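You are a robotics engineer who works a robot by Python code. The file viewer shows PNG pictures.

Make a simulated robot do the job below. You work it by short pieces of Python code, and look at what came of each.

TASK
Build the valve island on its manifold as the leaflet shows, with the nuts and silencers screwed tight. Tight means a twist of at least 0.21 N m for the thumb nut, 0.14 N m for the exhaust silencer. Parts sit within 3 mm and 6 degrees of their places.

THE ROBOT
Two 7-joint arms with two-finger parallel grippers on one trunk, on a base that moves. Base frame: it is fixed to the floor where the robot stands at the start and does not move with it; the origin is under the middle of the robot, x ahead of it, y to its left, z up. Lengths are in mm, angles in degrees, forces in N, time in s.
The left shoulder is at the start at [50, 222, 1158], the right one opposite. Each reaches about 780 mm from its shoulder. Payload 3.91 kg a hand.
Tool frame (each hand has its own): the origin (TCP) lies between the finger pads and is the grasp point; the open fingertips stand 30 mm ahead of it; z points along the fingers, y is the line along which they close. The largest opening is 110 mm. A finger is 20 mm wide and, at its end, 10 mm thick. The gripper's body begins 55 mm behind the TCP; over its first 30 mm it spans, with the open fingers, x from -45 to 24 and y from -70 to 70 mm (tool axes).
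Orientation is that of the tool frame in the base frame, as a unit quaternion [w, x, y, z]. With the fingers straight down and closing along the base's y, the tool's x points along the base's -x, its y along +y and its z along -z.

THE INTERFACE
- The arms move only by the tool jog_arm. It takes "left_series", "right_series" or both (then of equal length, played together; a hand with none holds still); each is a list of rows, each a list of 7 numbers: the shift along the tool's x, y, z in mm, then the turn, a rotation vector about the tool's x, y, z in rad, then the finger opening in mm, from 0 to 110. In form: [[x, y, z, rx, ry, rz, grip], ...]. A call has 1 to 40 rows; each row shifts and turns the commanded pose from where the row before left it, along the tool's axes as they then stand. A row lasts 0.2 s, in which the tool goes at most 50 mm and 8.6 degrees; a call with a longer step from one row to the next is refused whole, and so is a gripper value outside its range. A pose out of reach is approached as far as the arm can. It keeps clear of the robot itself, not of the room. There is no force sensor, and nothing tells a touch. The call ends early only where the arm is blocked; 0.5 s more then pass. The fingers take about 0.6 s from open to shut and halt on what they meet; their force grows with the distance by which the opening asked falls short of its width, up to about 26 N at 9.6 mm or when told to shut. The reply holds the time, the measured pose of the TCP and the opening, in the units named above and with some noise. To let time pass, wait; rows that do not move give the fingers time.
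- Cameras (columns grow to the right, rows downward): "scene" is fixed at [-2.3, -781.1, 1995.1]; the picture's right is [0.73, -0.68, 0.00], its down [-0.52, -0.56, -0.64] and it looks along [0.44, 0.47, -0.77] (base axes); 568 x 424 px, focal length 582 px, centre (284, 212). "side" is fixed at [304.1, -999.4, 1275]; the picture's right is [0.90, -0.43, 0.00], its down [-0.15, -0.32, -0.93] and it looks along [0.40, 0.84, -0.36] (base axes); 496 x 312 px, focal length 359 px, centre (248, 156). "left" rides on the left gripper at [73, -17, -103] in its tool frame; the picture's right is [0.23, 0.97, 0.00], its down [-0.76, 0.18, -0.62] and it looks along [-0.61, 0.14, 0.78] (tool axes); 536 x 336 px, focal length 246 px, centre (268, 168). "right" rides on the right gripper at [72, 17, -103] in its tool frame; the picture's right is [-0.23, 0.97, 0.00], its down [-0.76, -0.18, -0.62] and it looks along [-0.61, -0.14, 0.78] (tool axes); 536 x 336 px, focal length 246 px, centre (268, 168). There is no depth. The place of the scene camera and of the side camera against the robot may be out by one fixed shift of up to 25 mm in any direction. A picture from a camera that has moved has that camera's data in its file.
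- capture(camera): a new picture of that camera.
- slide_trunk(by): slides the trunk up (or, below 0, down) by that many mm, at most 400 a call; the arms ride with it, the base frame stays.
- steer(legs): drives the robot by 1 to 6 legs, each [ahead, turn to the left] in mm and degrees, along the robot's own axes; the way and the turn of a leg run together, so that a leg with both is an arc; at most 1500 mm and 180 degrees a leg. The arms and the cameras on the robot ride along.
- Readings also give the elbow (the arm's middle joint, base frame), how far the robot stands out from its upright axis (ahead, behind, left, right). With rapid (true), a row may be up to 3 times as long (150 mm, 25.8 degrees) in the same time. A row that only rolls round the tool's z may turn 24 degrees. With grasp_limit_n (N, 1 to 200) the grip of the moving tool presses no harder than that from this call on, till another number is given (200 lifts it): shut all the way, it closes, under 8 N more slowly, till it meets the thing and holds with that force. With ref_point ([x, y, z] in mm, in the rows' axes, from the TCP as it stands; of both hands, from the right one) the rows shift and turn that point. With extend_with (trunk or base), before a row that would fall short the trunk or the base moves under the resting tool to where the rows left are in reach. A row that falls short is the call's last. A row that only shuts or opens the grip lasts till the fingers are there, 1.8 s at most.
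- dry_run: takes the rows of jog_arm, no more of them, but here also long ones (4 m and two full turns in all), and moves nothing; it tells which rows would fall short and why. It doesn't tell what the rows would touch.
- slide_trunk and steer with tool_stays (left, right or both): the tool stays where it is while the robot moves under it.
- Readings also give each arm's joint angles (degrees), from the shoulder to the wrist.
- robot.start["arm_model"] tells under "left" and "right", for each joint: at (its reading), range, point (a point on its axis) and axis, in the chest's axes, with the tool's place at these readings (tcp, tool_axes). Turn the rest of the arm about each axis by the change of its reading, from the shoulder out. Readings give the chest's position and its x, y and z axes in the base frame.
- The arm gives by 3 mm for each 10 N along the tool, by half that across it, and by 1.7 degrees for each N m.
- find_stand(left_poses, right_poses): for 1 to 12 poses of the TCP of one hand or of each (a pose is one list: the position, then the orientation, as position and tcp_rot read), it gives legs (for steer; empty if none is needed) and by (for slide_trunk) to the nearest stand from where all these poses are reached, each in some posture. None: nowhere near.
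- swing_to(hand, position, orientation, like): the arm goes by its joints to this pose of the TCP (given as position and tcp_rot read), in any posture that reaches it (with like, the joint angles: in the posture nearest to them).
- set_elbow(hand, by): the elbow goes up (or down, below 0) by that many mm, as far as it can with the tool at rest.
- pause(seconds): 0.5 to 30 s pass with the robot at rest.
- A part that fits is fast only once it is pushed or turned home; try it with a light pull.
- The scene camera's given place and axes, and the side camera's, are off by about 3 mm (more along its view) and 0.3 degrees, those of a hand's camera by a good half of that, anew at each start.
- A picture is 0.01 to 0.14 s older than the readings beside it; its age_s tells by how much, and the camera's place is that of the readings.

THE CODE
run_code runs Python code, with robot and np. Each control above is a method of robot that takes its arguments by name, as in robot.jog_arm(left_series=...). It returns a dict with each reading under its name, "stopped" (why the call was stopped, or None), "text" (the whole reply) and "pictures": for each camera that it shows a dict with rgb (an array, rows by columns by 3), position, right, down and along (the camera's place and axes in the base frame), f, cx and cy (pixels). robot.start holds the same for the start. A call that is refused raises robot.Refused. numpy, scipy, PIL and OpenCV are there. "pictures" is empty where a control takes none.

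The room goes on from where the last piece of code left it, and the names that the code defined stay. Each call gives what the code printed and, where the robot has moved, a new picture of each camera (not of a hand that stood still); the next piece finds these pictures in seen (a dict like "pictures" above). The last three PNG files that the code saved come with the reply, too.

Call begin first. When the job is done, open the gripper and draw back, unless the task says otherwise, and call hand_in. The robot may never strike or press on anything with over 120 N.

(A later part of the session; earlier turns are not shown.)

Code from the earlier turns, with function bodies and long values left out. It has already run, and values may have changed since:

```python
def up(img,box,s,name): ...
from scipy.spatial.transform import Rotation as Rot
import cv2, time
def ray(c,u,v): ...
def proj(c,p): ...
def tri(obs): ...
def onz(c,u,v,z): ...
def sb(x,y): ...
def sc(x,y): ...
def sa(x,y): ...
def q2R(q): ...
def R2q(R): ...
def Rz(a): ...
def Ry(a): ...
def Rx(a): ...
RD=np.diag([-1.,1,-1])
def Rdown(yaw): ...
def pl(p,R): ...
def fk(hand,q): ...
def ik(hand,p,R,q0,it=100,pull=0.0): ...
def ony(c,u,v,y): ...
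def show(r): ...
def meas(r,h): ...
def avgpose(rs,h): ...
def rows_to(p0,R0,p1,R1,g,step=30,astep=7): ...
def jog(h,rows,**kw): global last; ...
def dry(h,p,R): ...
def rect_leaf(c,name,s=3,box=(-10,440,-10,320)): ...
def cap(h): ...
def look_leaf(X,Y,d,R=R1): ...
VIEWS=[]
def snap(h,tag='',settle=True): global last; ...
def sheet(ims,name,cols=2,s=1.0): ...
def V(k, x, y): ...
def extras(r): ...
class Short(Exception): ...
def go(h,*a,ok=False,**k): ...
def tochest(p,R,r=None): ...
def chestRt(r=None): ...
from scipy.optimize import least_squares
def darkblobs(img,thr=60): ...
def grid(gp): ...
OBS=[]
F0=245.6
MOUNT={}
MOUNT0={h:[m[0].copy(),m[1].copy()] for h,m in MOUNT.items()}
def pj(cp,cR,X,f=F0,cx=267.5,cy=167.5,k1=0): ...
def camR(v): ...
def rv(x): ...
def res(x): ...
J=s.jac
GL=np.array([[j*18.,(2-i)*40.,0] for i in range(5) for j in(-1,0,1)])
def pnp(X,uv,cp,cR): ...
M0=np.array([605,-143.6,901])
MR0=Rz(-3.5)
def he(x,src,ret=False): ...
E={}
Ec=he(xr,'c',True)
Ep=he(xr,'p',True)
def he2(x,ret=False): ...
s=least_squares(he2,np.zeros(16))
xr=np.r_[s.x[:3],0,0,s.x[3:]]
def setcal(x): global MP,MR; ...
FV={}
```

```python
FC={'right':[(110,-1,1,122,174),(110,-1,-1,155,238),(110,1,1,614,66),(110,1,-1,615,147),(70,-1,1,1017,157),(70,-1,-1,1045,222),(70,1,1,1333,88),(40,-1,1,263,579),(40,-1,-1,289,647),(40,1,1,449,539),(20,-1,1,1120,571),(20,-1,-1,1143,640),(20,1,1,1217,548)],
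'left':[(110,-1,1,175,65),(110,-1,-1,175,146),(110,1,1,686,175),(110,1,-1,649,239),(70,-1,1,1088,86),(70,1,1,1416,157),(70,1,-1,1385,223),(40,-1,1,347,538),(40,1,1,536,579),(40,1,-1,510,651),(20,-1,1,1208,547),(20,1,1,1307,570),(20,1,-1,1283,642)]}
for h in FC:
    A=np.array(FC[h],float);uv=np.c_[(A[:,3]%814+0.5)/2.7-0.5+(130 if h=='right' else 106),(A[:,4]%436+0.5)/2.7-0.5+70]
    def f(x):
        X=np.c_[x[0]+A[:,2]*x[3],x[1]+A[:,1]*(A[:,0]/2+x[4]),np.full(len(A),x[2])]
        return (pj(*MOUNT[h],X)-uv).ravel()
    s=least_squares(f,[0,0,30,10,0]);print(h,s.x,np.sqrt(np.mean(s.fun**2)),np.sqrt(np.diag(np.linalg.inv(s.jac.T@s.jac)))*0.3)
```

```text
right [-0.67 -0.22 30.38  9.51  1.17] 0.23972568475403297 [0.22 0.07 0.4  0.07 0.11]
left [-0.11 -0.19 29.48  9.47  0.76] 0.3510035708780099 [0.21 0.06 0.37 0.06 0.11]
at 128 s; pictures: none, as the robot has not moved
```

```python
MOUNT['right'][0]+=[0.3,0.15,0];MOUNT['left'][0]+=[0.1,0.15,0]
def m2w(p): return MP+MR@np.asarray(p,float)
def w2m(p): return MR.T@(np.asarray(p,float)-MP)
def RM(yaw=0,pitch=0,roll=0): return MR@Rz(yaw)@Rx(roll)@Ry(pitch)@RD
def gom(h,p=None,yaw=None,pitch=0,roll=0,**k):
    return go(h,None if p is None else m2w(p),None if yaw is None else RM(yaw,pitch,roll),**k)
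def prior(v):
    t,Rm=MOUNT[v['hand']]
    R2=camR(v)@MOUNT0[v['hand']][1].T;p2=v['position']-R2@MOUNT0[v['hand']][0]+[0.35,1.0,0]
    R=Rot.from_matrix([v['R'],R2]).mean().as_matrix();p=0.6*v['p']+0.4*p2
    return w2m(p+R@t),MR.T@R@Rm
def toolm(v):
    t,Rm=MOUNT[v['hand']];R=v['mR']@Rm.T;return v['mp']-R@t,R
def ypr(R):
    return Rot.from_matrix(R@RD.T).as_euler('ZXY',degrees=True) # yaw, roll, pitch
def loc_holes(v,idx=None):
    cp,cR=prior(v);B=darkblobs(v['rgb']);uv=pj(cp,cR,GL);o=[]
    for i,x in enumerate(uv):
        if (idx is not None and i not in idx) or len(B)==0:continue
        d=np.linalg.norm(B[:,:2]-x,axis=1);j=d.argmin()
        if d[j]<5:o.append((i,B[j,0],B[j,1]))
    o=np.array(o)
    if len(o)>=6:
        v['mp'],v['mR'],e=pnp(GL[o[:,0].astype(int)],o[:,1:],cp,cR);v['loc']=True
    else: v['mp'],v['mR'],e=cp,cR,-1;v['loc']=False
    return len(o),e
for v in VIEWS:loc_holes(v)
gom('left',[-5,0,100],0,g=110,quiet=True)
n0=len(VIEWS)
for p,y,pt in[([-10,0,62],0,0),([-10,90,100],0,0),([-15,-100,100],0,0),([-30,-100,110],0,-30),([-30,0,100],0,-35),([-30,100,110],0,-30)]:
    if len(VIEWS)==n0+1: gom('left',[-5,0,100],0,quiet=True)
    gom('left',p,y,pt,quiet=True);v=snap('left','man');print(loc_holes(v),toolm(v)[0]-p,ypr(toolm(v)[1]))
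sheet([v['rgb'][:200] for v in VIEWS[n0:n0+3]],'a.png',1,2.7)
sheet([v['rgb'][:200] for v in VIEWS[n0+3:]],'b.png',1,2.7)
```

```text
(11, np.float64(0.03212355326268036)) [ 0.88 -0.58 -0.41] [ 0.15  0.34 -0.13]
(14, np.float64(0.024015428259552718)) [ 2.31 -1.2  -0.63] [ 0.13  0.29 -0.1 ]
(14, np.float64(0.029796989892010912)) [ 2.6   0.41 -1.65] [ 0.16  0.36 -0.1 ]
(13, np.float64(0.03609546430225924)) [ 1.64 -0.36 -2.13] [  0.     0.06 -30.13]
(13, np.float64(0.031377600887361155)) [ 2.97  0.2  -1.46] [  0.23   0.18 -35.08]
NOTE ['left hand out of reach, approached as far as the arm can: row 3 (row 3: joint 4 at its end (1 is at the shoulder); short by 15.0 mm and 1.0 degrees)']
left at [ 585.1  -84.4 1000.6] err [  2.2 -44.1  -5.4] rot err [ 0.39 -1.84  0.01] grip 109.7 q [113.2, 26.6, -107.7, 143.8, -112.2, 83.7, -61.4]
Traceback (most recent call last):
  File "code23", line 33, in <module>
    gom('left',p,y,pt,quiet=True);v=snap('left','man');print(loc_holes(v),toolm(v)[0]-p,ypr(toolm(v)[1]))
    ~~~^^^^^^^^^^^^^^^^^^^^^^^^^^
  File "code23", line 7, in gom
    return go(h,None if p is None else m2w(p),None if yaw is None else RM(yaw,pitch,roll),**k)
  File "code16", line 6, in go
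    if (r['stopped'] or extras(r)) and not ok: raise Short('fell short')
                                               ^^^^^^^^^^^^^^^^^^^^^^^^^
Short: fell short
at 140 s; pictures: scene, left, side
```

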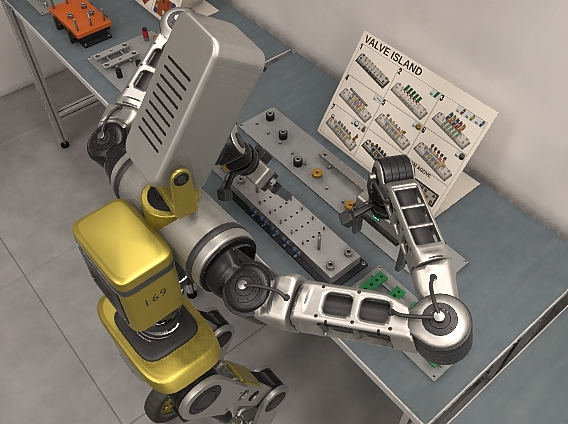

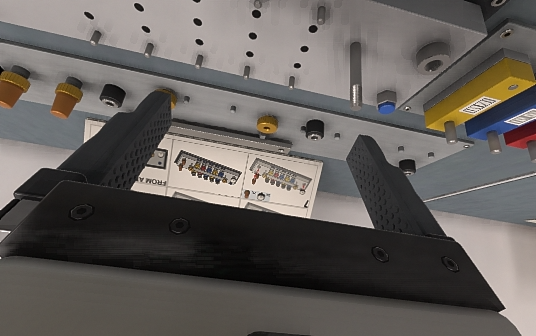

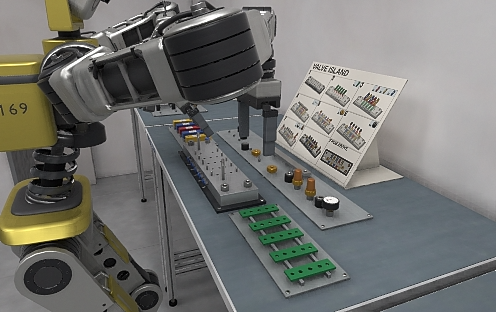

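```python
v=snap('left','man');print(loc_holes(v))
gom('left',[0,100,130],0,quiet=True)
sheet([v['rgb'][:200] for v in VIEWS[n0:n0+3]],'a.png',1,2.7)
sheet([v['rgb'][:200] for v in VIEWS[n0+3:]],'b.png',1,2.7)
```

```text
(10, np.float64(0.026845260897533932))
at 141 s; pictures: scene, left, side, a.png, b.png
```

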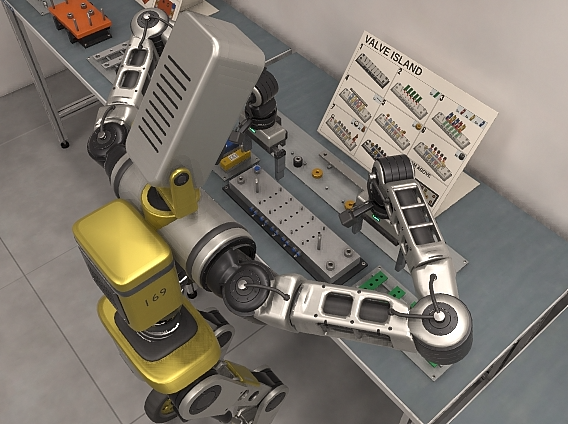

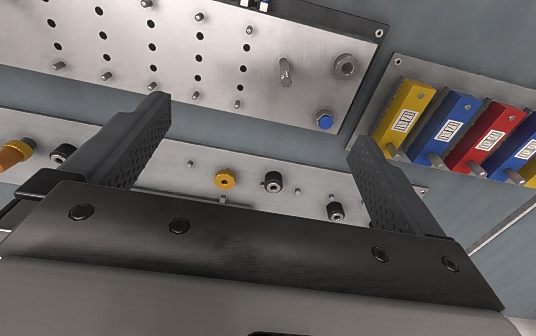

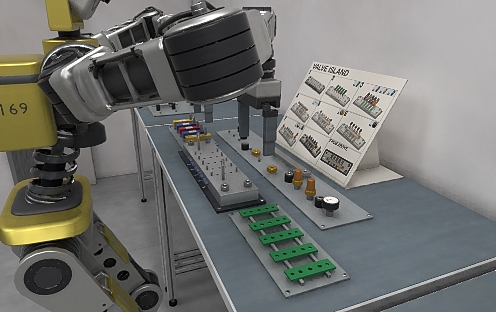

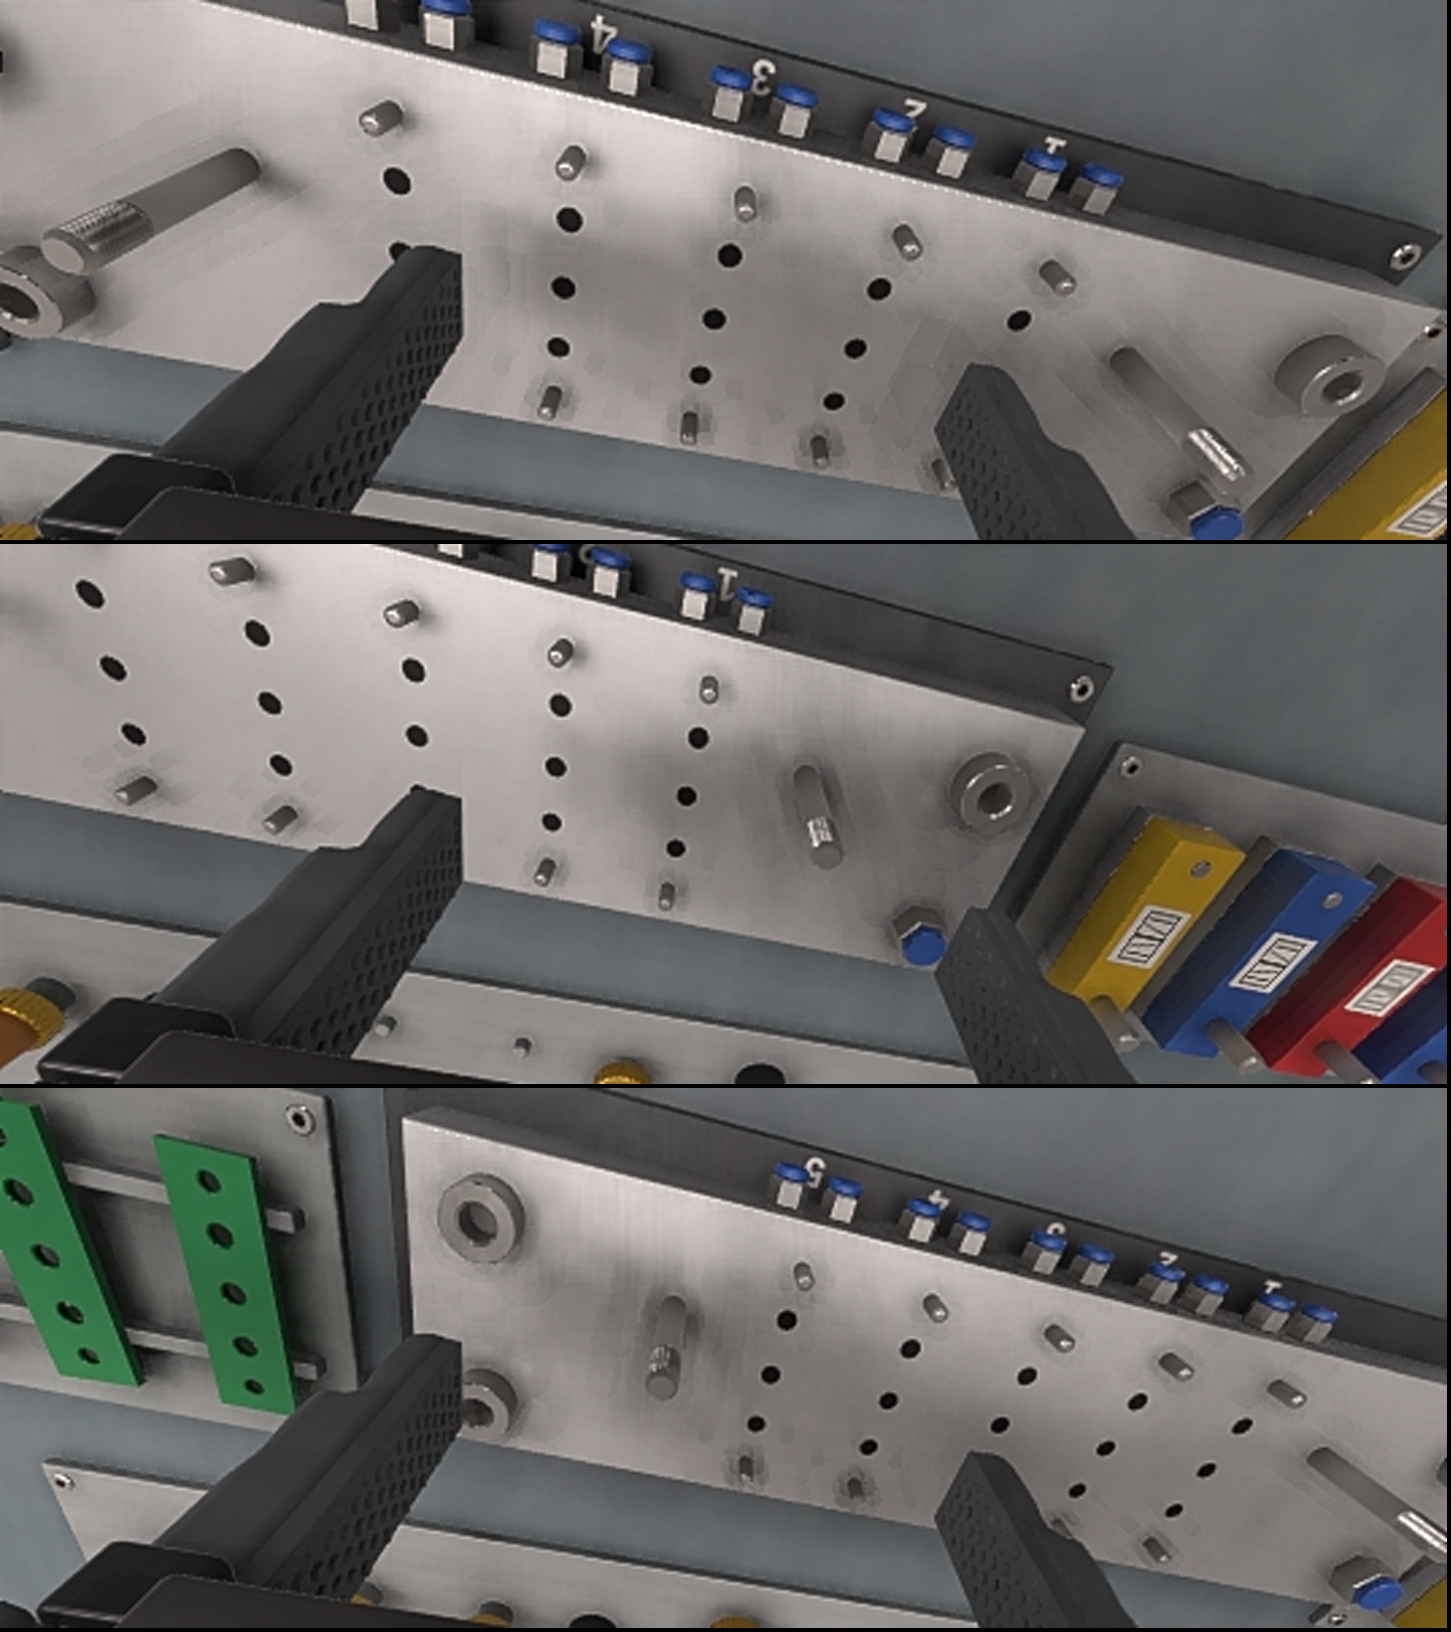

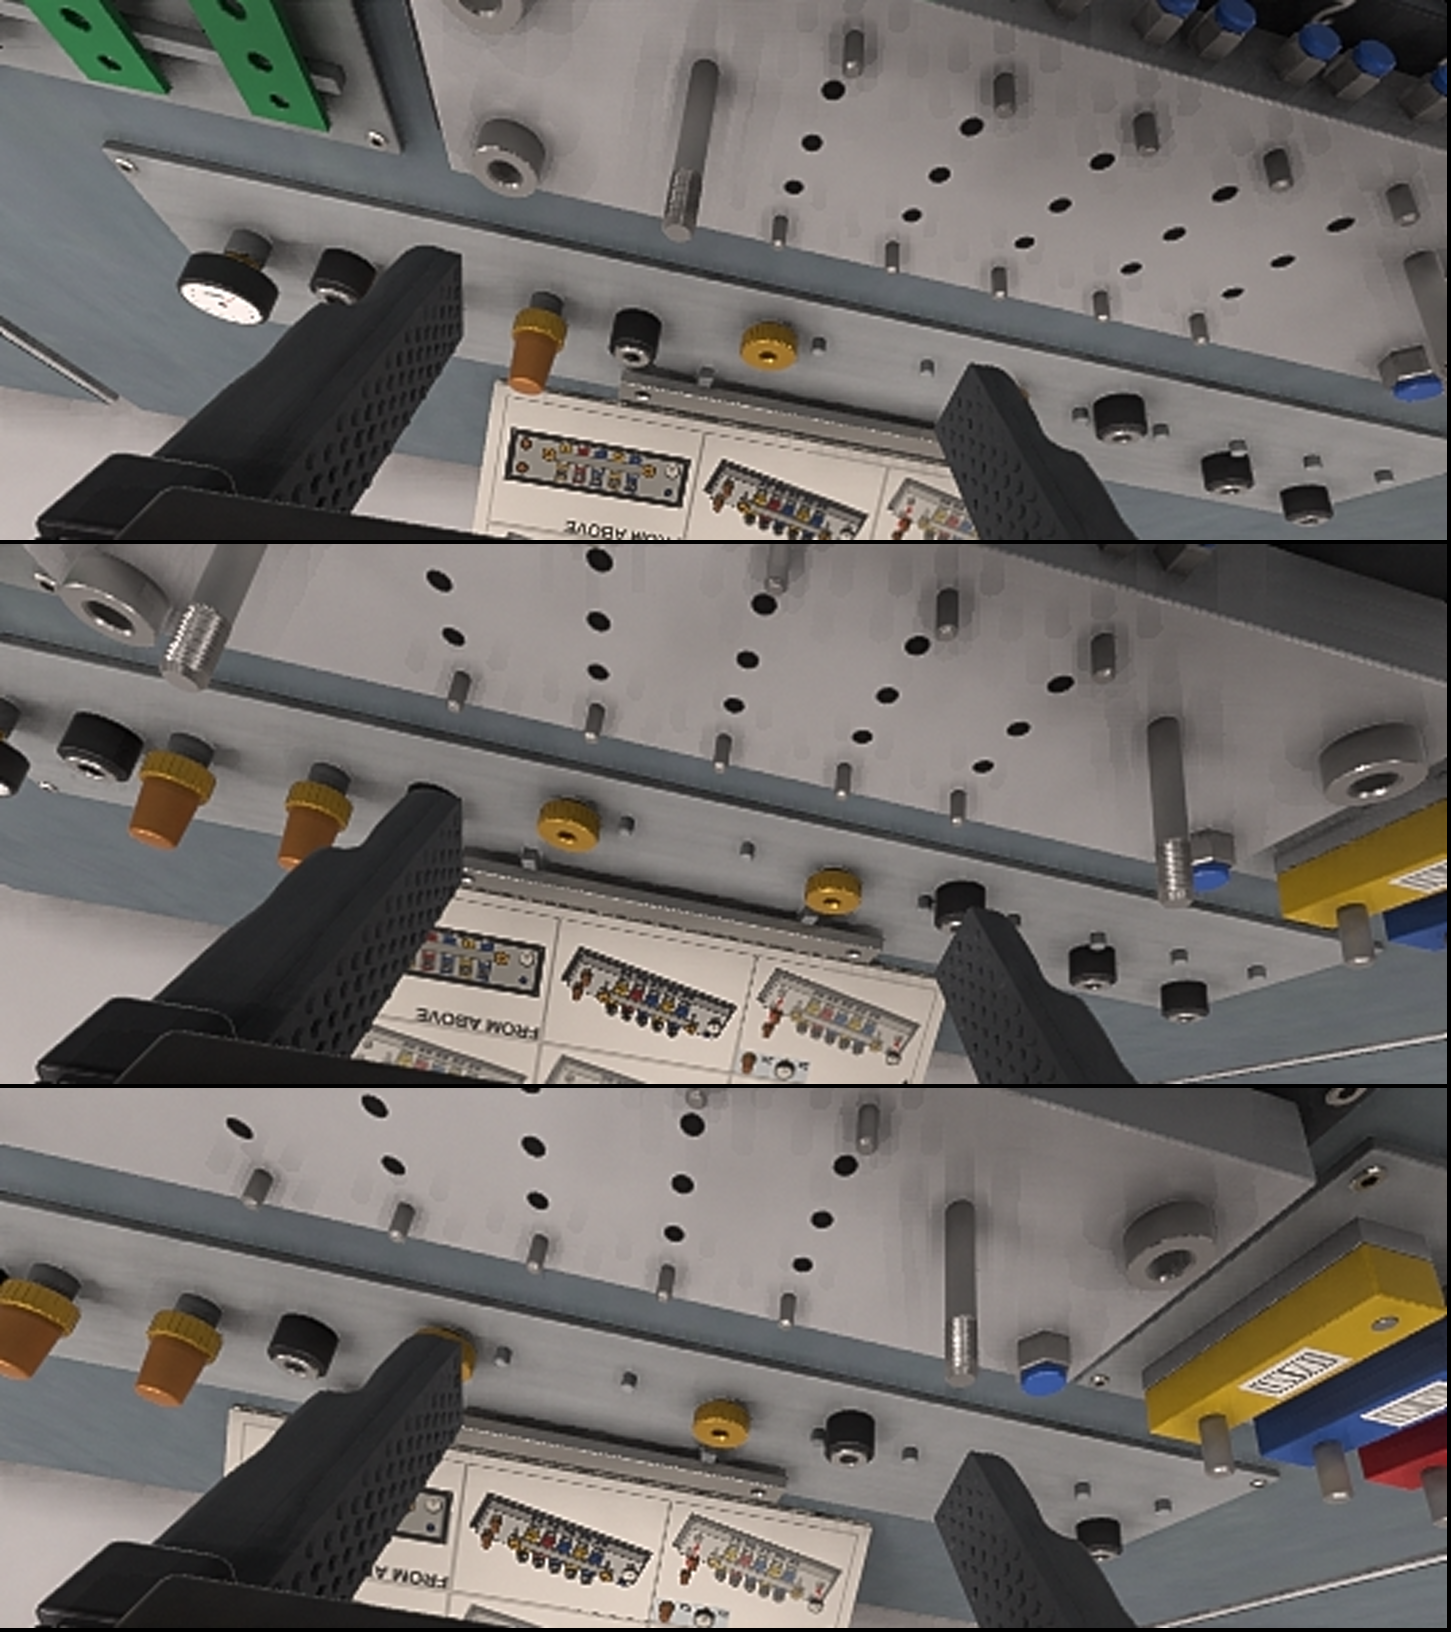

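```python
def rayv(v,u,w):
    d=v['mR']@np.array([(u-267.5)/F0,(w-167.5)/F0,1]);return v['mp'],d/np.linalg.norm(d)
def pv(v,X): return pj(v['mp'],v['mR'],X)
def triv(obs):
    A=np.zeros((3,3));b=np.zeros(3)
    for v,u,w in obs:
        o,d=rayv(v,u,w);M=np.eye(3)-np.outer(d,d);A+=M;b+=M@o
    p=np.linalg.solve(A,b)
    return p,np.array([np.linalg.norm(pv(v,p)-[u,w]) for v,u,w in obs])
def onzv(v,u,w,z):
    o,d=rayv(v,u,w);return o+d*(z-o[2])/d[2]
def plane_img(v,o,ex,ey,ra,rb,s):
    A,B=np.meshgrid(np.arange(ra[0],ra[1],np.sign(ra[1]-ra[0])/s),np.arange(rb[0],rb[1],np.sign(rb[1]-rb[0])/s))
    uv=pv(v,np.array(o,float)+A[...,None]*np.array(ex,float)+B[...,None]*np.array(ey,float)).astype(np.float32)
    return cv2.remap(v['rgb'],uv[...,0],uv[...,1],cv2.INTER_CUBIC)
def ticks(im,ra,rb,s,step):
    im=im.copy()
    for a in np.arange(np.ceil(min(ra)/step)*step,max(ra),step):
        x=int(round(abs(a-ra[0])*s));cv2.line(im,(x,0),(x,7),(255,255,0),1);cv2.putText(im,'%g'%a,(x+2,18),cv2.FONT_HERSHEY_SIMPLEX,0.4,(255,255,0),1)
        for b in np.arange(np.ceil(min(rb)/step)*step,max(rb),step):
            y=int(round(abs(b-rb[0])*s));cv2.circle(im,(x,y),1,(255,0,255),-1)
    for b in np.arange(np.ceil(min(rb)/step)*step,max(rb),step):
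        y=int(round(abs(b-rb[0])*s));cv2.line(im,(0,y),(7,y),(255,255,0),1);cv2.putText(im,'%g'%b,(9,y+4),cv2.FONT_HERSHEY_SIMPLEX,0.4,(255,255,0),1)
    return im
def top(v,z,xr,yr,s,step=10):
    ra=(yr[1],yr[0]);rb=(xr[1],xr[0])
    im=plane_img(v,[0,0,z],[0,1,0],[1,0,0],ra,rb,s)
    return ticks(im,ra,rb,s,step) if step else im
def elev(v,c,w,zr,s,step=5):
    d=np.array(c[:2],float)-v['mp'][:2];d/=np.linalg.norm(d);ex=[d[1],-d[0],0]
    ra=(-w,w);rb=(zr[1],zr[0])
    im=plane_img(v,[c[0],c[1],0],ex,[0,0,1],ra,rb,s)
    return ticks(im,ra,rb,s,step) if step else im
n1=n0
def W(k,x,y): return (VIEWS[n1+k],(x+0.5)/2.7-0.5,(y%544+0.5)/2.7-0.5)
for nm,o in {'pin3n':[W(0,746,212),W(1,395,617),W(2,1066,1344),W(3,1146,146),W(4,776,580)],
'pin3f':[W(0,688,438),W(3,999,292),W(4,721,766),W(5,536,1264)],
'studR':[W(0,63,257),W(2,661,1385),W(3,678,233),W(4,184,679)],
'studL':[W(0,1238,492),W(1,827,853),W(4,1175,900),W(5,960,1380)],
'portG':[W(0,1343,386),W(1,995,798),W(4,1378,784),W(5,1172,1266)],
'portFR':[W(2,477,1412),W(3,506,172),W(4,110,614)],
'blue':[W(0,1219,525),W(1,924,947),W(2,1381,1596),W(5,1043,1383)],
'nutR':[W(3,768,356),W(4,566,836)],'nutL':[W(4,831,902),W(5,719,1433)],
'gauge':[W(3,224,301),(VIEWS[13],(670-647)/1.2,(987-840)/1.2)]}.items():
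    print(nm,*triv(o))
print(onzv(*W(2,478,1218),10))
sheet([top(VIEWS[n1+2],0,(-70,70),(-200,0),6),top(VIEWS[n1+1],0,(-70,70),(0,200),6)],'a.png',1)
```

```text
pin3n [-32.83   0.05   9.74] [0.56 0.4  0.61 0.45 0.82]
pin3f [33.85  0.31  9.31] [0.34 0.34 0.66 0.27]
studR [ -13.88 -113.88   53.5 ] [0.91 0.85 0.53 0.88]
studL [-14.03 113.52  54.03] [2.63 1.91 1.07 0.37]
portG [-24.71 167.45  12.56] [0.86 0.44 0.79 0.78]
portFR [  27.64 -167.55   11.33] [0.12 0.28 0.43]
blue [ 26.83 166.96  15.65] [1.24 0.14 0.55 0.54]
nutR [143.79 -56.12 -13.8 ] [0.05 0.05]
nutL [155.98  78.71 -14.56] [0.22 0.22]
gauge [ 152.72 -303.26    8.02] [2.03 2.19]
[ -28.97 -167.89   10.  ]
at 141 s; pictures: a.png
```

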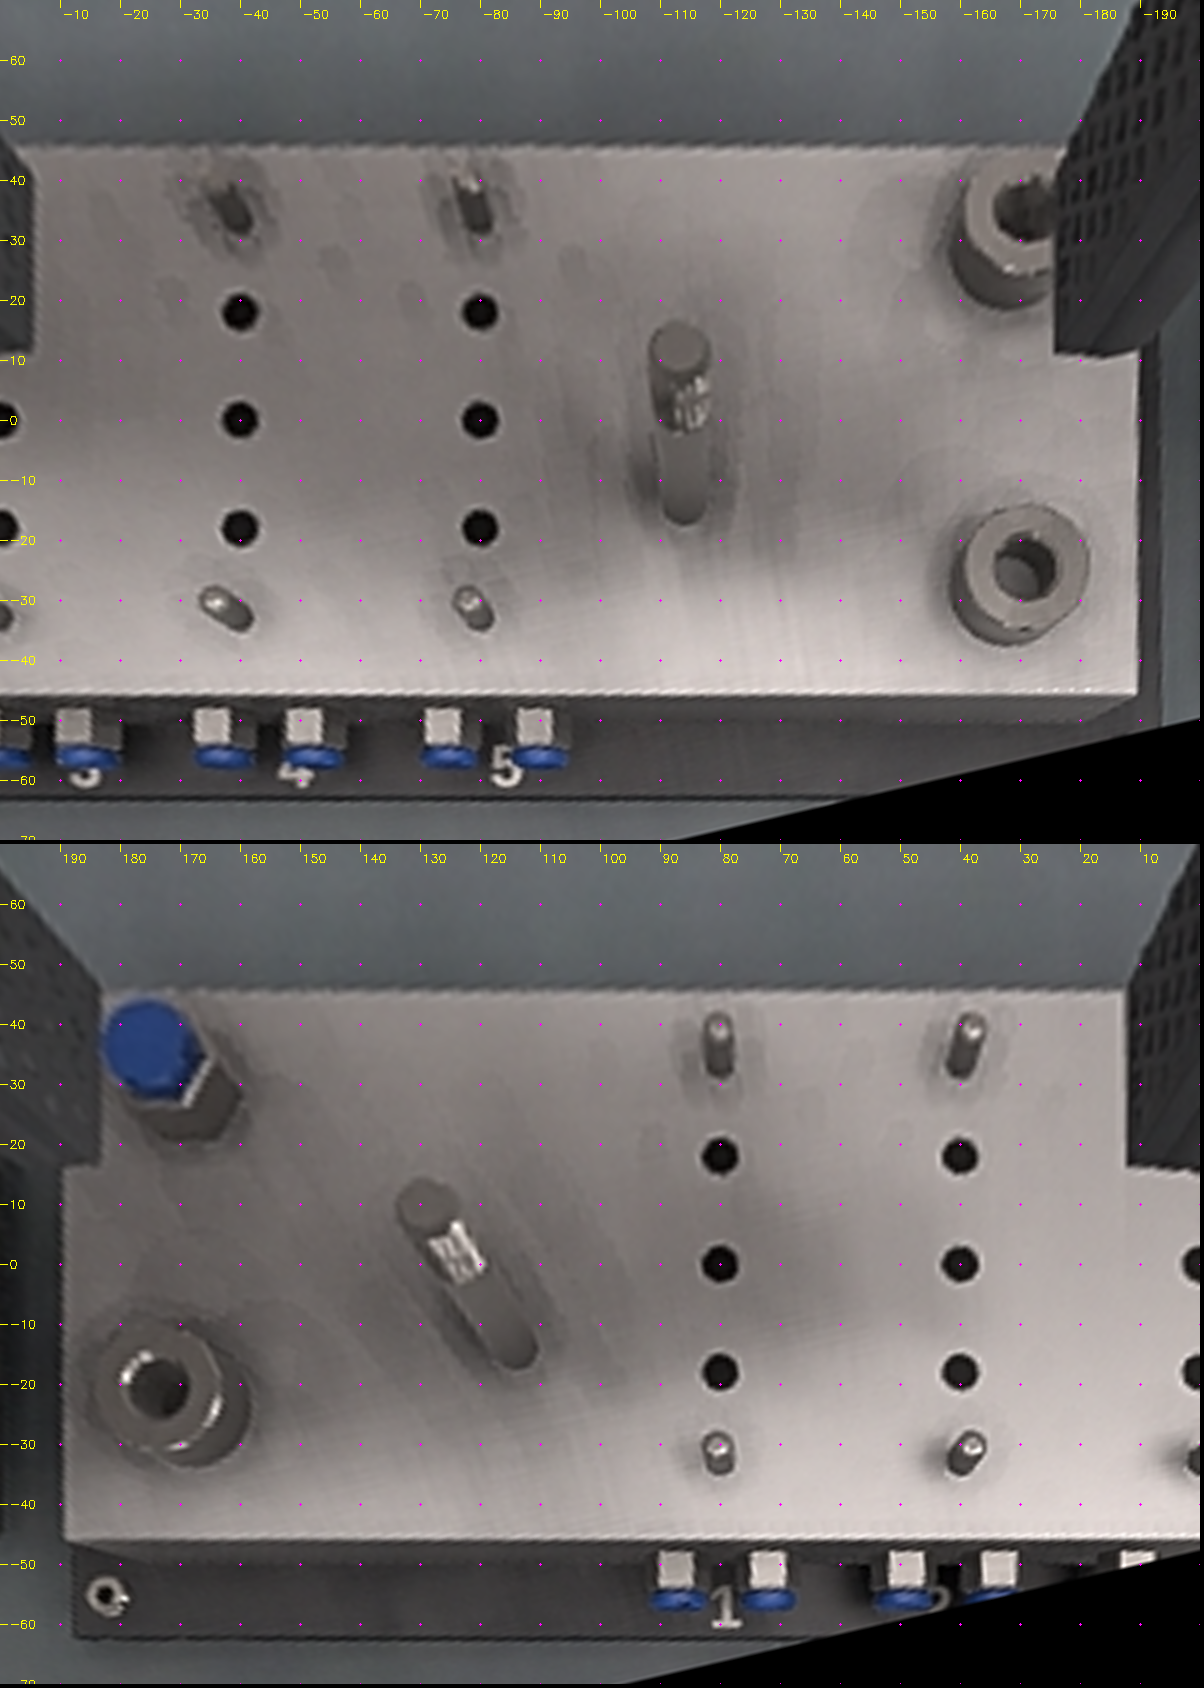

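```python
n2=len(VIEWS)
def shot(h,p,yaw=0,pitch=0,roll=0,tag=''):
    gom(h,p,yaw,pitch,roll,quiet=True);v=snap(h,tag);n,e=loc_holes(v);return v
gom('left',[20,300,130],0,quiet=True)
for p,y,pt in[([0,-170,110],0,0),([-10,-260,70],0,0),([-10,-350,60],0,0),([-10,-420,60],0,0),([130,-290,90],0,0),([120,-200,90],0,0),([120,-100,80],0,0),([170,-100,80],0,0)]:
    v=shot('right',p,y,pt,tag='survey');print(v['loc'],toolm(v)[0]-p)
gom('right',[20,-300,150],0,quiet=True)
n3=len(VIEWS)
for p,y,pt in[([20,350,100],0,0),([20,260,100],0,0),([20,170,110],0,0),([140,220,70],0,0),([130,130,70],0,0),([130,50,70],0,0),([180,50,80],0,0),([60,60,100],0,-25)]:
    v=shot('left',p,y,pt,tag='survey');print(v['loc'],toolm(v)[0]-p)
gom('left',[20,300,150],0,quiet=True)
sheet([v['rgb'][:210] for v in VIEWS[n2:n3]],'a.png',2,1.6)
sheet([v['rgb'][:210] for v in VIEWS[n3:]],'b.png',2,1.6)
```

```text
True [ 0.67 -1.   -0.15]
False [-0.23 -1.38  2.23]
False [-2.21 -0.16  0.27]
False [-0.67 -0.36 -1.47]
False [-1.9   0.02 -0.92]
False [-1.8  -0.22 -1.71]
False [-1.43 -1.97  0.28]
False [-1.09 -1.1  -1.02]
False [-2.88  3.48  0.59]
False [-0.23  3.91 -0.98]
False [-2.33  3.38  1.65]
False [-0.45  0.86  3.07]
False [-1.74  2.11  1.47]
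False [-2.27  3.23  1.4 ]
False [-1.07  2.03  1.58]
False [-0.75  2.48  2.08]
at 175 s; pictures: scene, right, left, side, a.png, b.png
```

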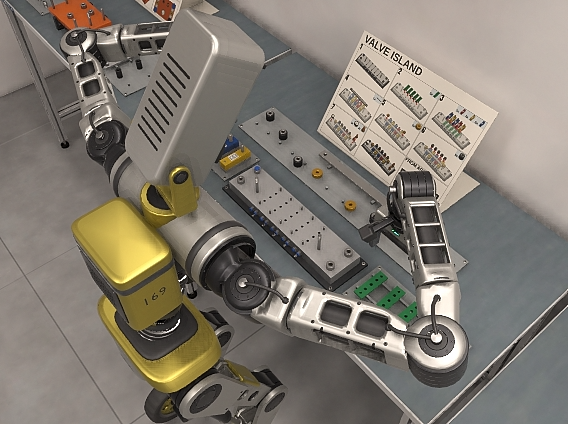

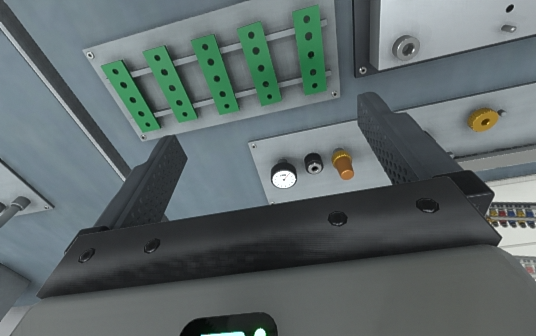

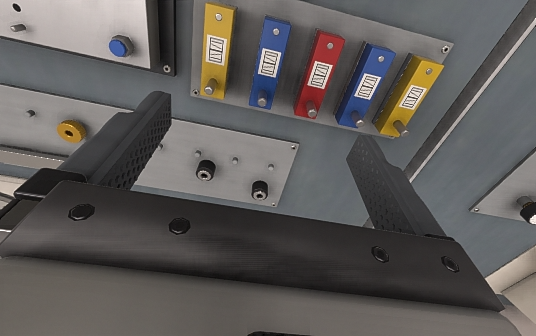

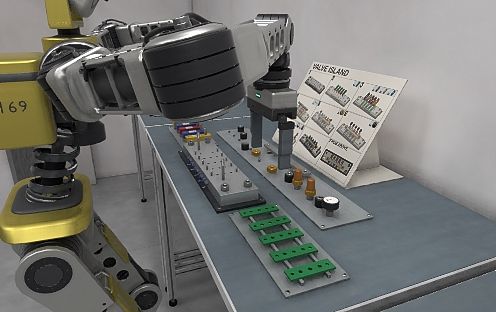

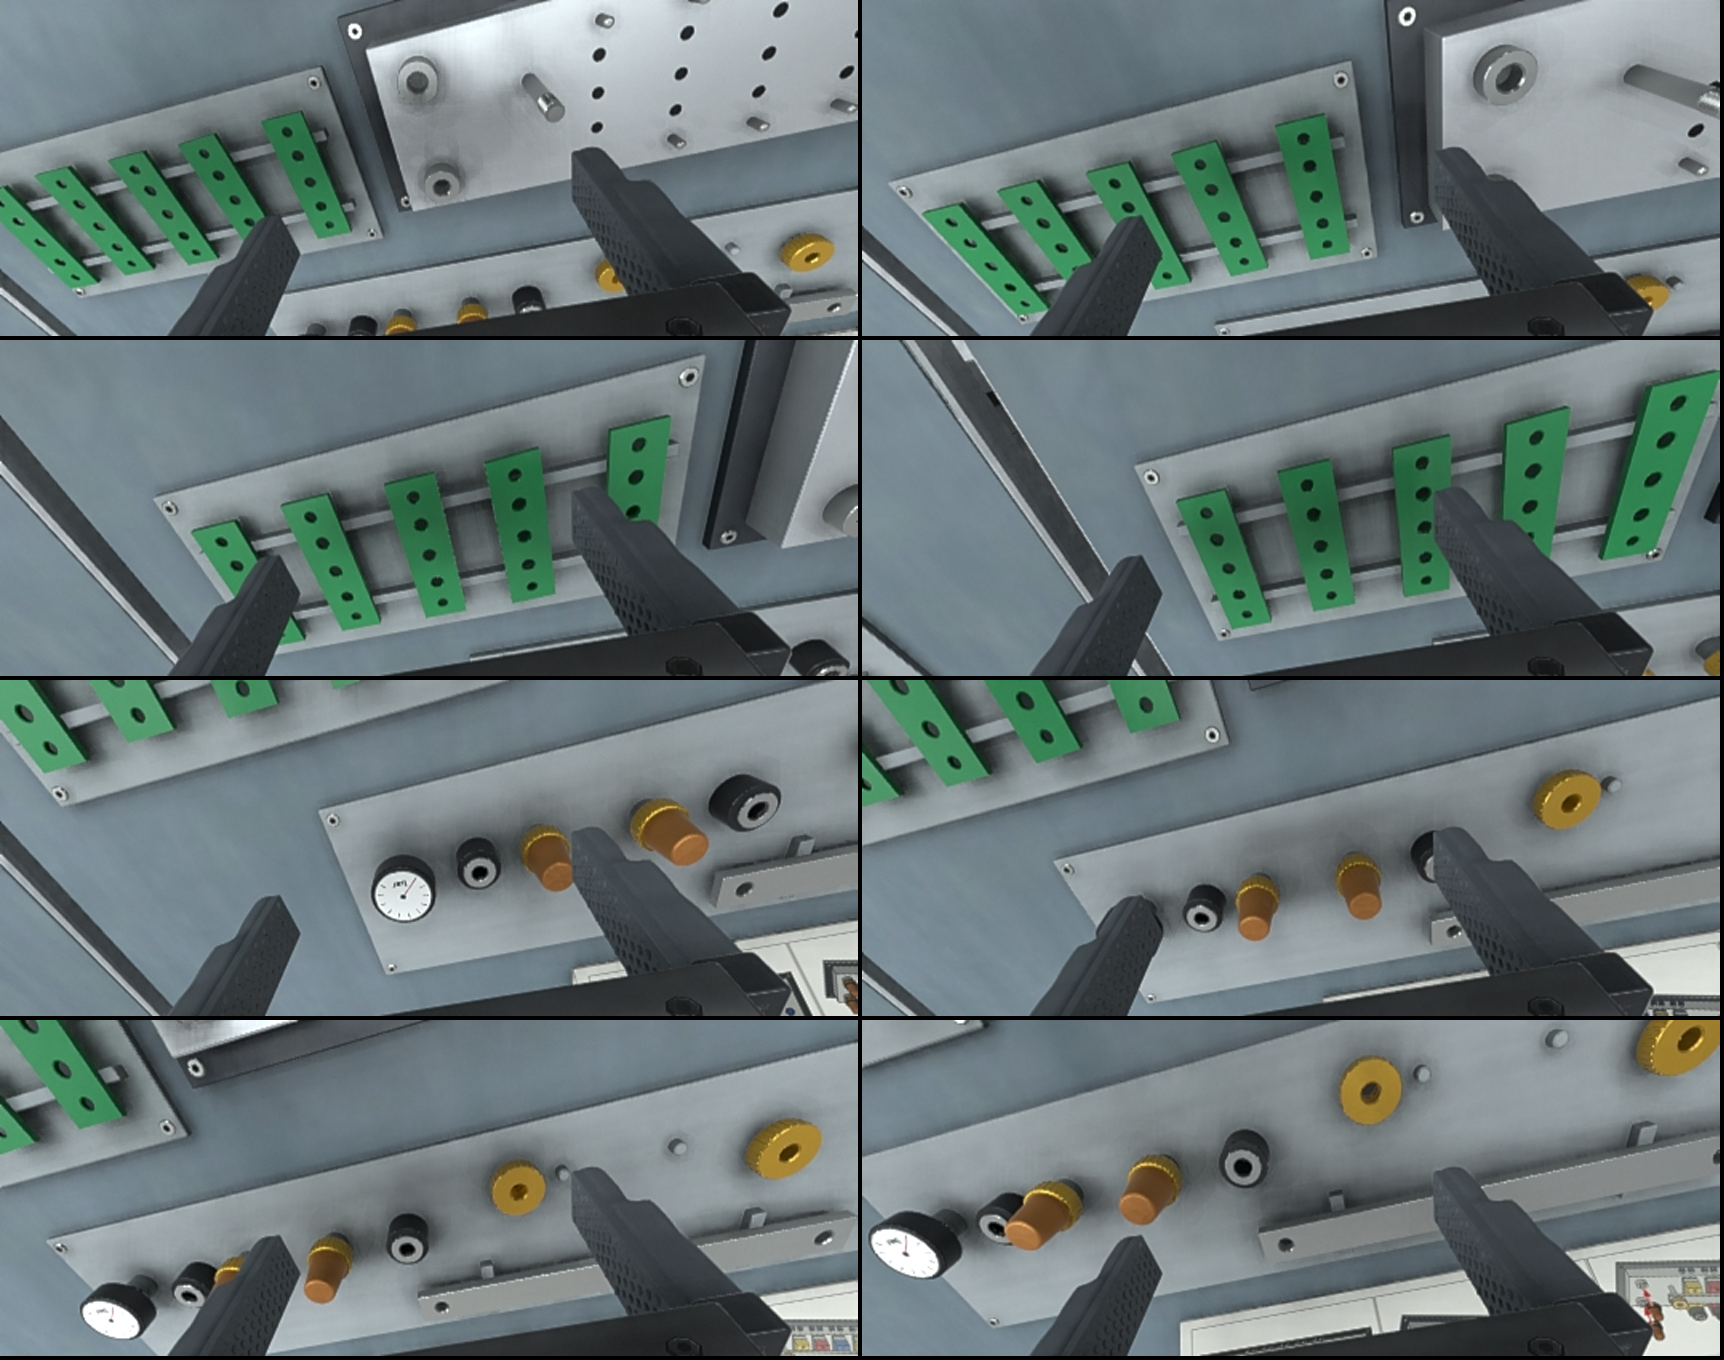

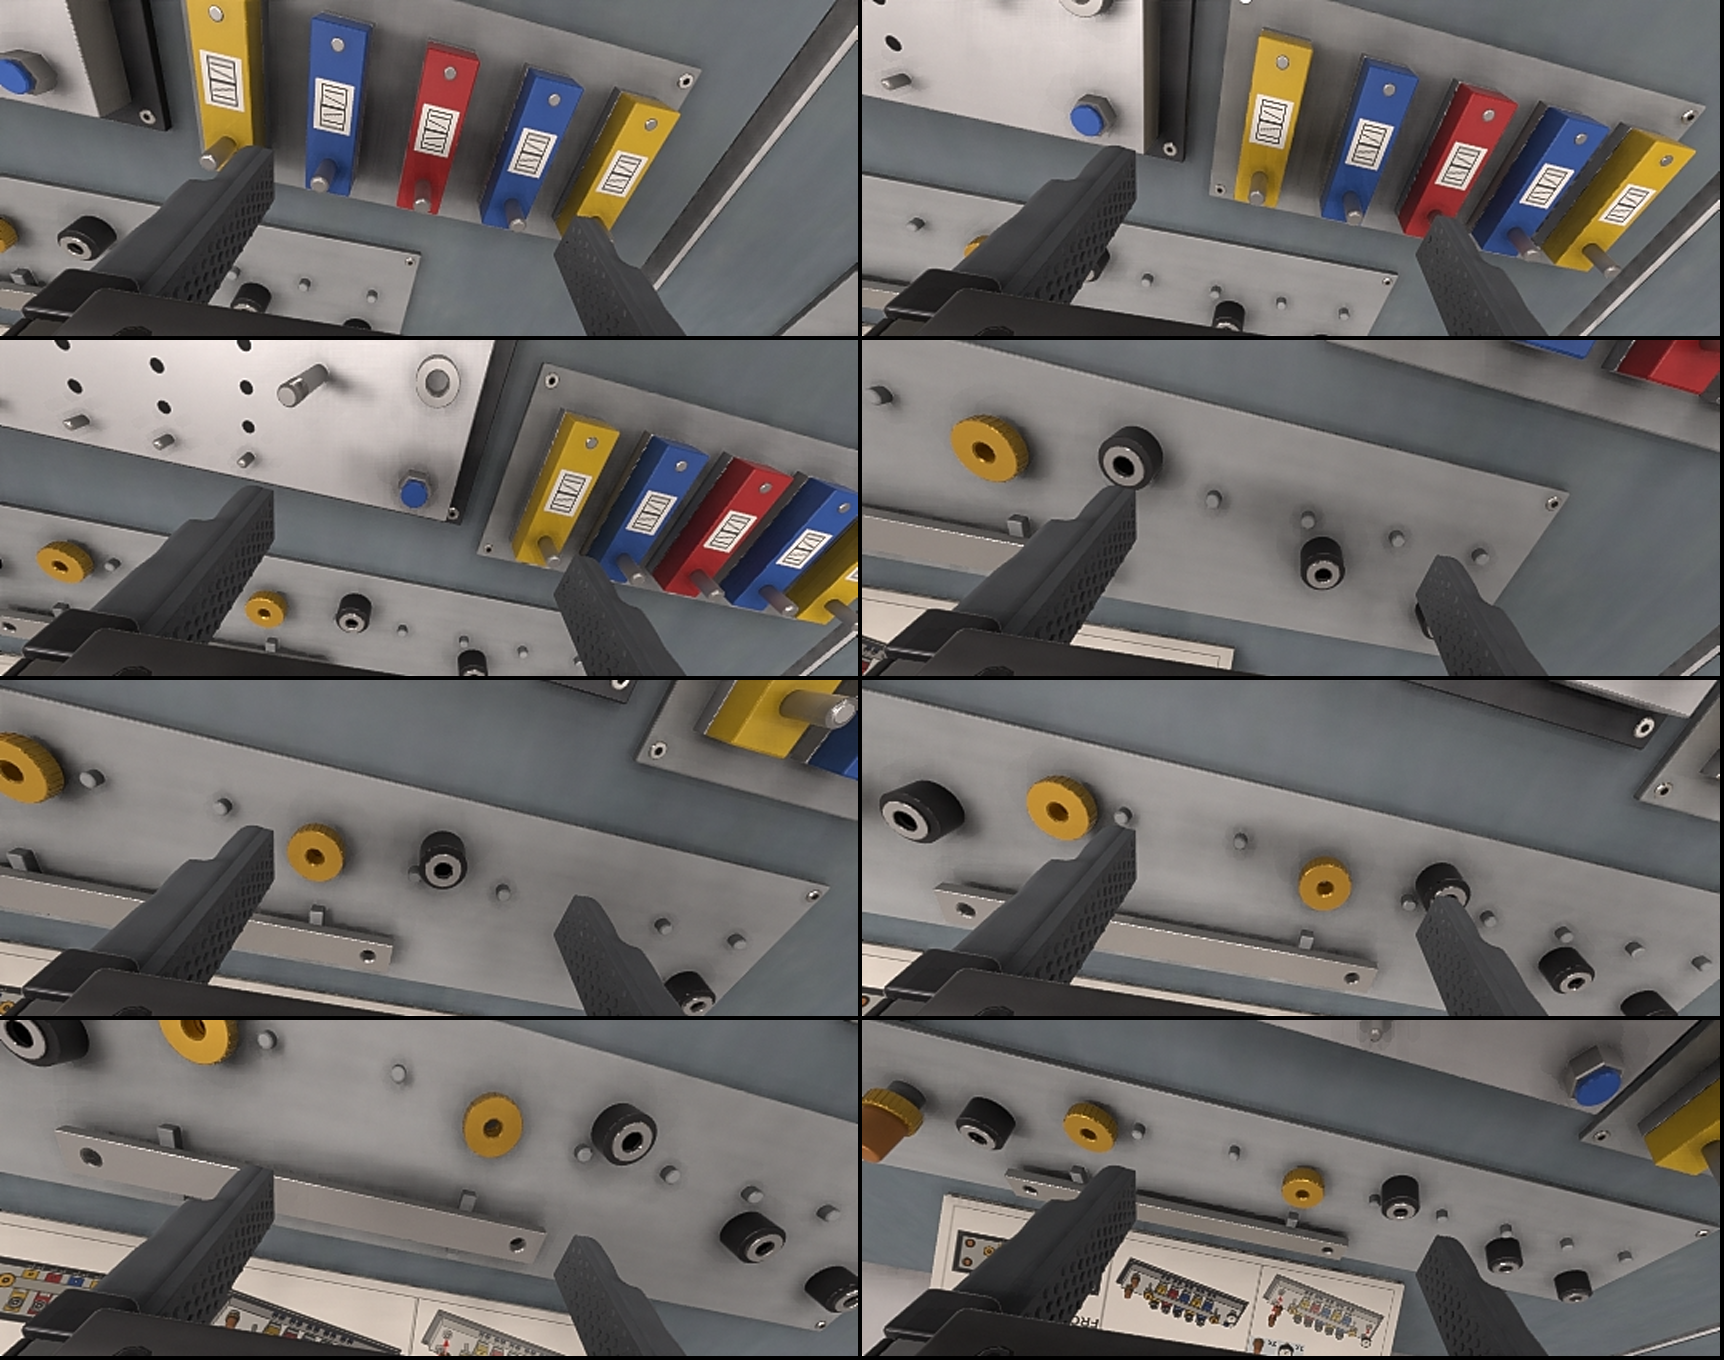

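```python
def Ra(k,x,y): return (VIEWS[n2+k],(x%862+0.5)/1.6-0.5,(y%340+0.5)/1.6-0.5)
def La(k,x,y): return (VIEWS[n3+k],(x%862+0.5)/1.6-0.5,(y%340+0.5)/1.6-0.5)
OB={'s_mnr':[Ra(0,354,31),Ra(1,1407,16),(VIEWS[n1+3-3+2],0,0)][:2]+[(VIEWS[14],131,44)],
's_mfr':[Ra(0,406,202),Ra(1,1416,217),Ra(2,728,536),Ra(6,195,1068)],
's_gnl':[Ra(0,314,83),Ra(1,1341,79),Ra(2,689,377),W(2,299,1119)],
's_gfl':[Ra(0,372,233),Ra(1,1367,253),Ra(3,1654,554),Ra(5,1212,735),Ra(6,167,1127),W(3,376,138)],
's_gnr':[Ra(1,905,191),Ra(2,169,508),Ra(3,1151,477)],
's_gfr':[Ra(0,80,291),Ra(1,1022,317),Ra(3,1225,633),Ra(4,60,793)],
's_pnr':[Ra(4,333,821),Ra(5,1067,869),Ra(6,62,1247),W(2,63,1482),W(3,125,165)],
's_pfr':[Ra(4,391,968),Ra(5,1151,998),Ra(7,994,1321)],
's_mnl':[W(0,1406,256),W(1,1082,689),(VIEWS[0],375,52)],
's_mfl':[La(0,147,116),La(1,1171,148),La(2,453,513),La(5,1644,727)],
's_vnr':[La(2,551,380),W(1,1131,766),W(5,1367,1178)],
's_vfr':[La(1,1220,189),La(2,488,549),La(4,658,750),La(5,1663,790),La(7,1601,1136),W(5,1100,1380)],
's_vnl':[La(0,685,80),La(1,1689,115)],
's_pnl':[La(0,410,261),La(1,1388,281),La(3,1553,502),La(4,814,895),La(7,1703,1234),W(5,1258,1482)],
'p1':[Ra(5,1613,786),Ra(6,563,1173),Ra(7,1423,1074),La(4,89,778),La(5,1122,817),La(6,266,1040),La(7,1138,1133),W(4,626,827)],
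'p2':[Ra(6,679,1147),Ra(7,1558,1040),La(3,878,396),La(4,222,807),La(5,1240,843),La(6,398,1074),La(7,1234,1154),W(4,746,852)],
'p3':[La(4,414,875),La(5,1409,905),La(6,584,1154)],
'p4':[La(3,1213,501),La(4,503,893),La(5,1490,920),La(6,671,1175),La(7,1442,1217)],
'p5':[La(3,1308,521),La(5,1566,935),La(6,754,1195),La(1,1216,293)],
'p6':[La(3,1398,540),La(4,664,927),La(5,1637,950),La(6,831,1214),La(0,304,286)],
'p7':[La(3,1482,557),La(4,740,942),La(5,1705,964),La(0,372,297)],
'nutR':[Ra(5,1571,802),Ra(6,519,1192),Ra(7,1370,1092),La(5,1057,811),La(7,1088,1133),W(4,566,836)],
'nutL':[La(3,984,452),La(4,314,856),La(5,1324,888),La(6,492,1128),La(7,1302,1194),Ra(6,789,1153)],
'coilA':[Ra(4,479,872),Ra(5,1202,917),Ra(6,190,1293)],
'coilB':[Ra(4,757,808),Ra(6,408,1249),Ra(7,1243,1167),La(5,904,817),La(7,979,1136)],
'coilC':[La(3,1124,465),La(4,443,870),La(6,632,1140),La(7,1400,1212)],
'coilD':[La(3,1323,574),La(4,697,1001),La(5,1575,980),La(6,762,1246)],
'coilE':[La(7,1578,1297),W(3,1311,517),W(4,1187,1016)],
'silA':[Ra(4,557,876),Ra(5,1254,926),Ra(7,1023,1233)],
'silB':[Ra(4,690,850),Ra(5,1364,904),Ra(6,320,1290),Ra(7,1137,1209)],
'gauge':[Ra(4,403,896),Ra(6,112,1320),Ra(7,905,1253)],
'barR':[Ra(4,744,889),Ra(5,1455,932),Ra(6,442,1307),Ra(7,1286,1245),La(5,966,908),La(6,91,1157)],
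'barL':[Ra(6,824,1238),La(4,368,956),La(5,1352,978),La(6,517,1244),La(7,1328,1250)],
'vY1_btn':[La(0,216,14),La(1,1282,62),La(2,591,442)],'vY1_tube':[La(0,209,160),La(1,1257,198),La(2,555,560),La(4,842,711)],
'vB1_btn':[La(0,337,44),La(1,1389,89),La(2,681,466)],'vB1_tube':[La(0,320,184),La(1,1355,216),La(2,638,577)],
'vR_btn':[La(0,449,73),La(1,1489,115),La(2,766,488)],'vB2_btn':[La(0,554,100),La(1,1581,139),La(2,844,507)],'vY2_btn':[La(0,650,124),La(1,1666,160)],
'g1c':[Ra(0,310,182),Ra(1,1316,196),Ra(2,633,512),Ra(3,1652,479),W(2,232,1293)],
'g5c':[Ra(0,40,242),Ra(1,991,267),Ra(3,1229,568)]}
PT={}
for k,o in OB.items():
    PT[k],e=triv(o);print(k,PT[k],e)
```

```text
s_mnr [ -52.07 -197.16  -25.62] [0.04 0.3  0.21]
s_mfr [  51.82 -197.23  -25.88] [0.23 0.55 1.17 0.52]
s_gnl [ -33.02 -228.74  -28.19] [0.34 0.2  0.56 0.1 ]
s_gfl [  73.16 -228.94  -28.95] [0.31 0.8  0.83 1.28 0.84 1.15]
s_gnr [ -32.51 -484.24  -30.73] [0.29 0.58 0.51]
s_gfr [  72.53 -482.52  -28.64] [0.44 0.61 0.57 0.38]
s_pnr [ 122.24 -342.89  -29.67] [0.46 0.78 0.39 0.31 0.92]
s_pfr [ 239.57 -343.68  -31.32] [0.29 0.61 0.56]
s_mnl [-52.24 196.83 -26.38] [0.26 0.11 0.13]
s_mfl [ 51.36 197.67 -27.92] [0.96 0.86 0.59 0.95]
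s_vnr [-33.78 228.08 -28.1 ] [0.65 0.23 0.57]
s_vfr [ 72.97 229.54 -29.99] [0.32 0.87 0.93 0.16 0.61 0.24]
s_vnl [-33.71 485.9  -33.21] [0.53 0.53]
s_pnl [121.59 363.42 -29.89] [0.63 0.59 0.96 0.9  1.24 0.27]
p1 [145.14 -29.55 -24.86] [1.44 0.71 0.69 0.69 0.19 0.67 0.1  0.72]
p2 [145.53  30.28 -25.89] [0.27 1.08 0.95 0.36 0.27 0.38 0.18 0.59]
p3 [159.76 131.53 -23.25] [0.6  0.28 0.34]
p4 [159.96 183.98 -25.03] [0.38 0.44 0.45 0.48 0.47]
p5 [160.   236.72 -25.81] [1.16 0.39 0.52 0.59]
p6 [160.18 288.59 -25.76] [0.3  0.92 0.42 0.8  0.28]
p7 [159.69 340.98 -25.92] [0.53 0.45 0.29 0.24]
nutR [144.32 -55.82 -14.07] [1.13 1.23 0.35 0.32 0.91 0.32]
nutL [155.9   78.77 -14.53] [0.57 0.39 0.29 0.49 0.35 0.88]
coilA [ 163.47 -266.39   -9.69] [0.68 1.06 0.94]
coilB [ 161.85 -122.59   -9.11] [0.72 1.35 1.23 2.03 0.7 ]
coilC [144.84 143.92  -8.35] [0.67 0.44 0.31 0.21]
coilD [169.36 246.06  14.76] [ 4.18 52.3  22.93 29.01]
coilE [205.13 337.04 -11.59] [0.67 0.38 0.56]
silA [ 159.91 -229.5    17.73] [0.98 0.92 0.88]
silB [ 159.51 -169.29   19.88] [0.67 1.04 0.56 0.64]
gauge [ 159.8  -309.88    6.65] [0.12 0.75 0.86]
barR [ 214.82 -113.26  -13.71] [0.6  1.28 1.02 0.37 1.79 0.41]
barL [215.63 114.53 -14.66] [1.11 0.23 0.34 0.5  0.45]
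vY1_btn [-14.46 252.11  -0.77] [0.25 1.11 0.93]
vY1_tube [ 44.47 252.51  21.3 ] [1.12 1.1  1.05 1.8 ]
vB1_btn [-14.61 304.12  -0.2 ] [0.5  0.81 0.31]
vB1_tube [ 44.08 304.55  21.04] [0.6  0.25 0.72]
vR_btn [-14.66 356.05   0.74] [0.48 0.84 0.35]
vB2_btn [-14.4  409.13  -0.98] [0.24 1.21 0.9 ]
vY2_btn [-14.07 461.99  -2.36] [0.66 0.65]
g1c [  20.09 -252.04  -18.22] [0.09 0.41 1.08 1.01 0.38]
g5c [  20.17 -460.15  -18.  ] [0.58 0.6  0.07]
at 175 s; pictures: none, as the robot has not moved
```

```python
def toolview(v):
    w=dict(v);w['mp'],w['mR']=MOUNT[v['hand']];return w
w=toolview(FV['right',20])
im=ticks(plane_img(w,[10,0,0],[0,1,0],[0,0,1],(-50,50),(-50,45),7),(-50,50),(-50,45),7,5)
w=toolview(FV['right',110])
im2=ticks(plane_img(w,[0,-55,0],[1,0,0],[0,0,1],(-30,30),(-50,45),7),(-30,30),(-50,45),7,5)
sheet([im,im2],'a.png')
sheet([top(VIEWS[n2+1],-18,(-35,75),(-330,-225),7),top(VIEWS[n2+3],-18,(-35,75),(-490,-385),7)],'b.png')
v=VIEWS[n1+3]
im=ticks(plane_img(v,[0,-239,0],[1,0,0],[0,0,1],(-10,80),(0,-40),10),(-10,80),(0,-40),10,5)
v=VIEWS[n1+5]
im2=ticks(plane_img(v,[0,239,0],[1,0,0],[0,0,1],(-35,80),(30,-40),10),(-35,80),(30,-40),10,5)
sheet([im,im2],'c.png',1)
```

```text
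at 175 s; pictures: a.png, b.png, c.png
```

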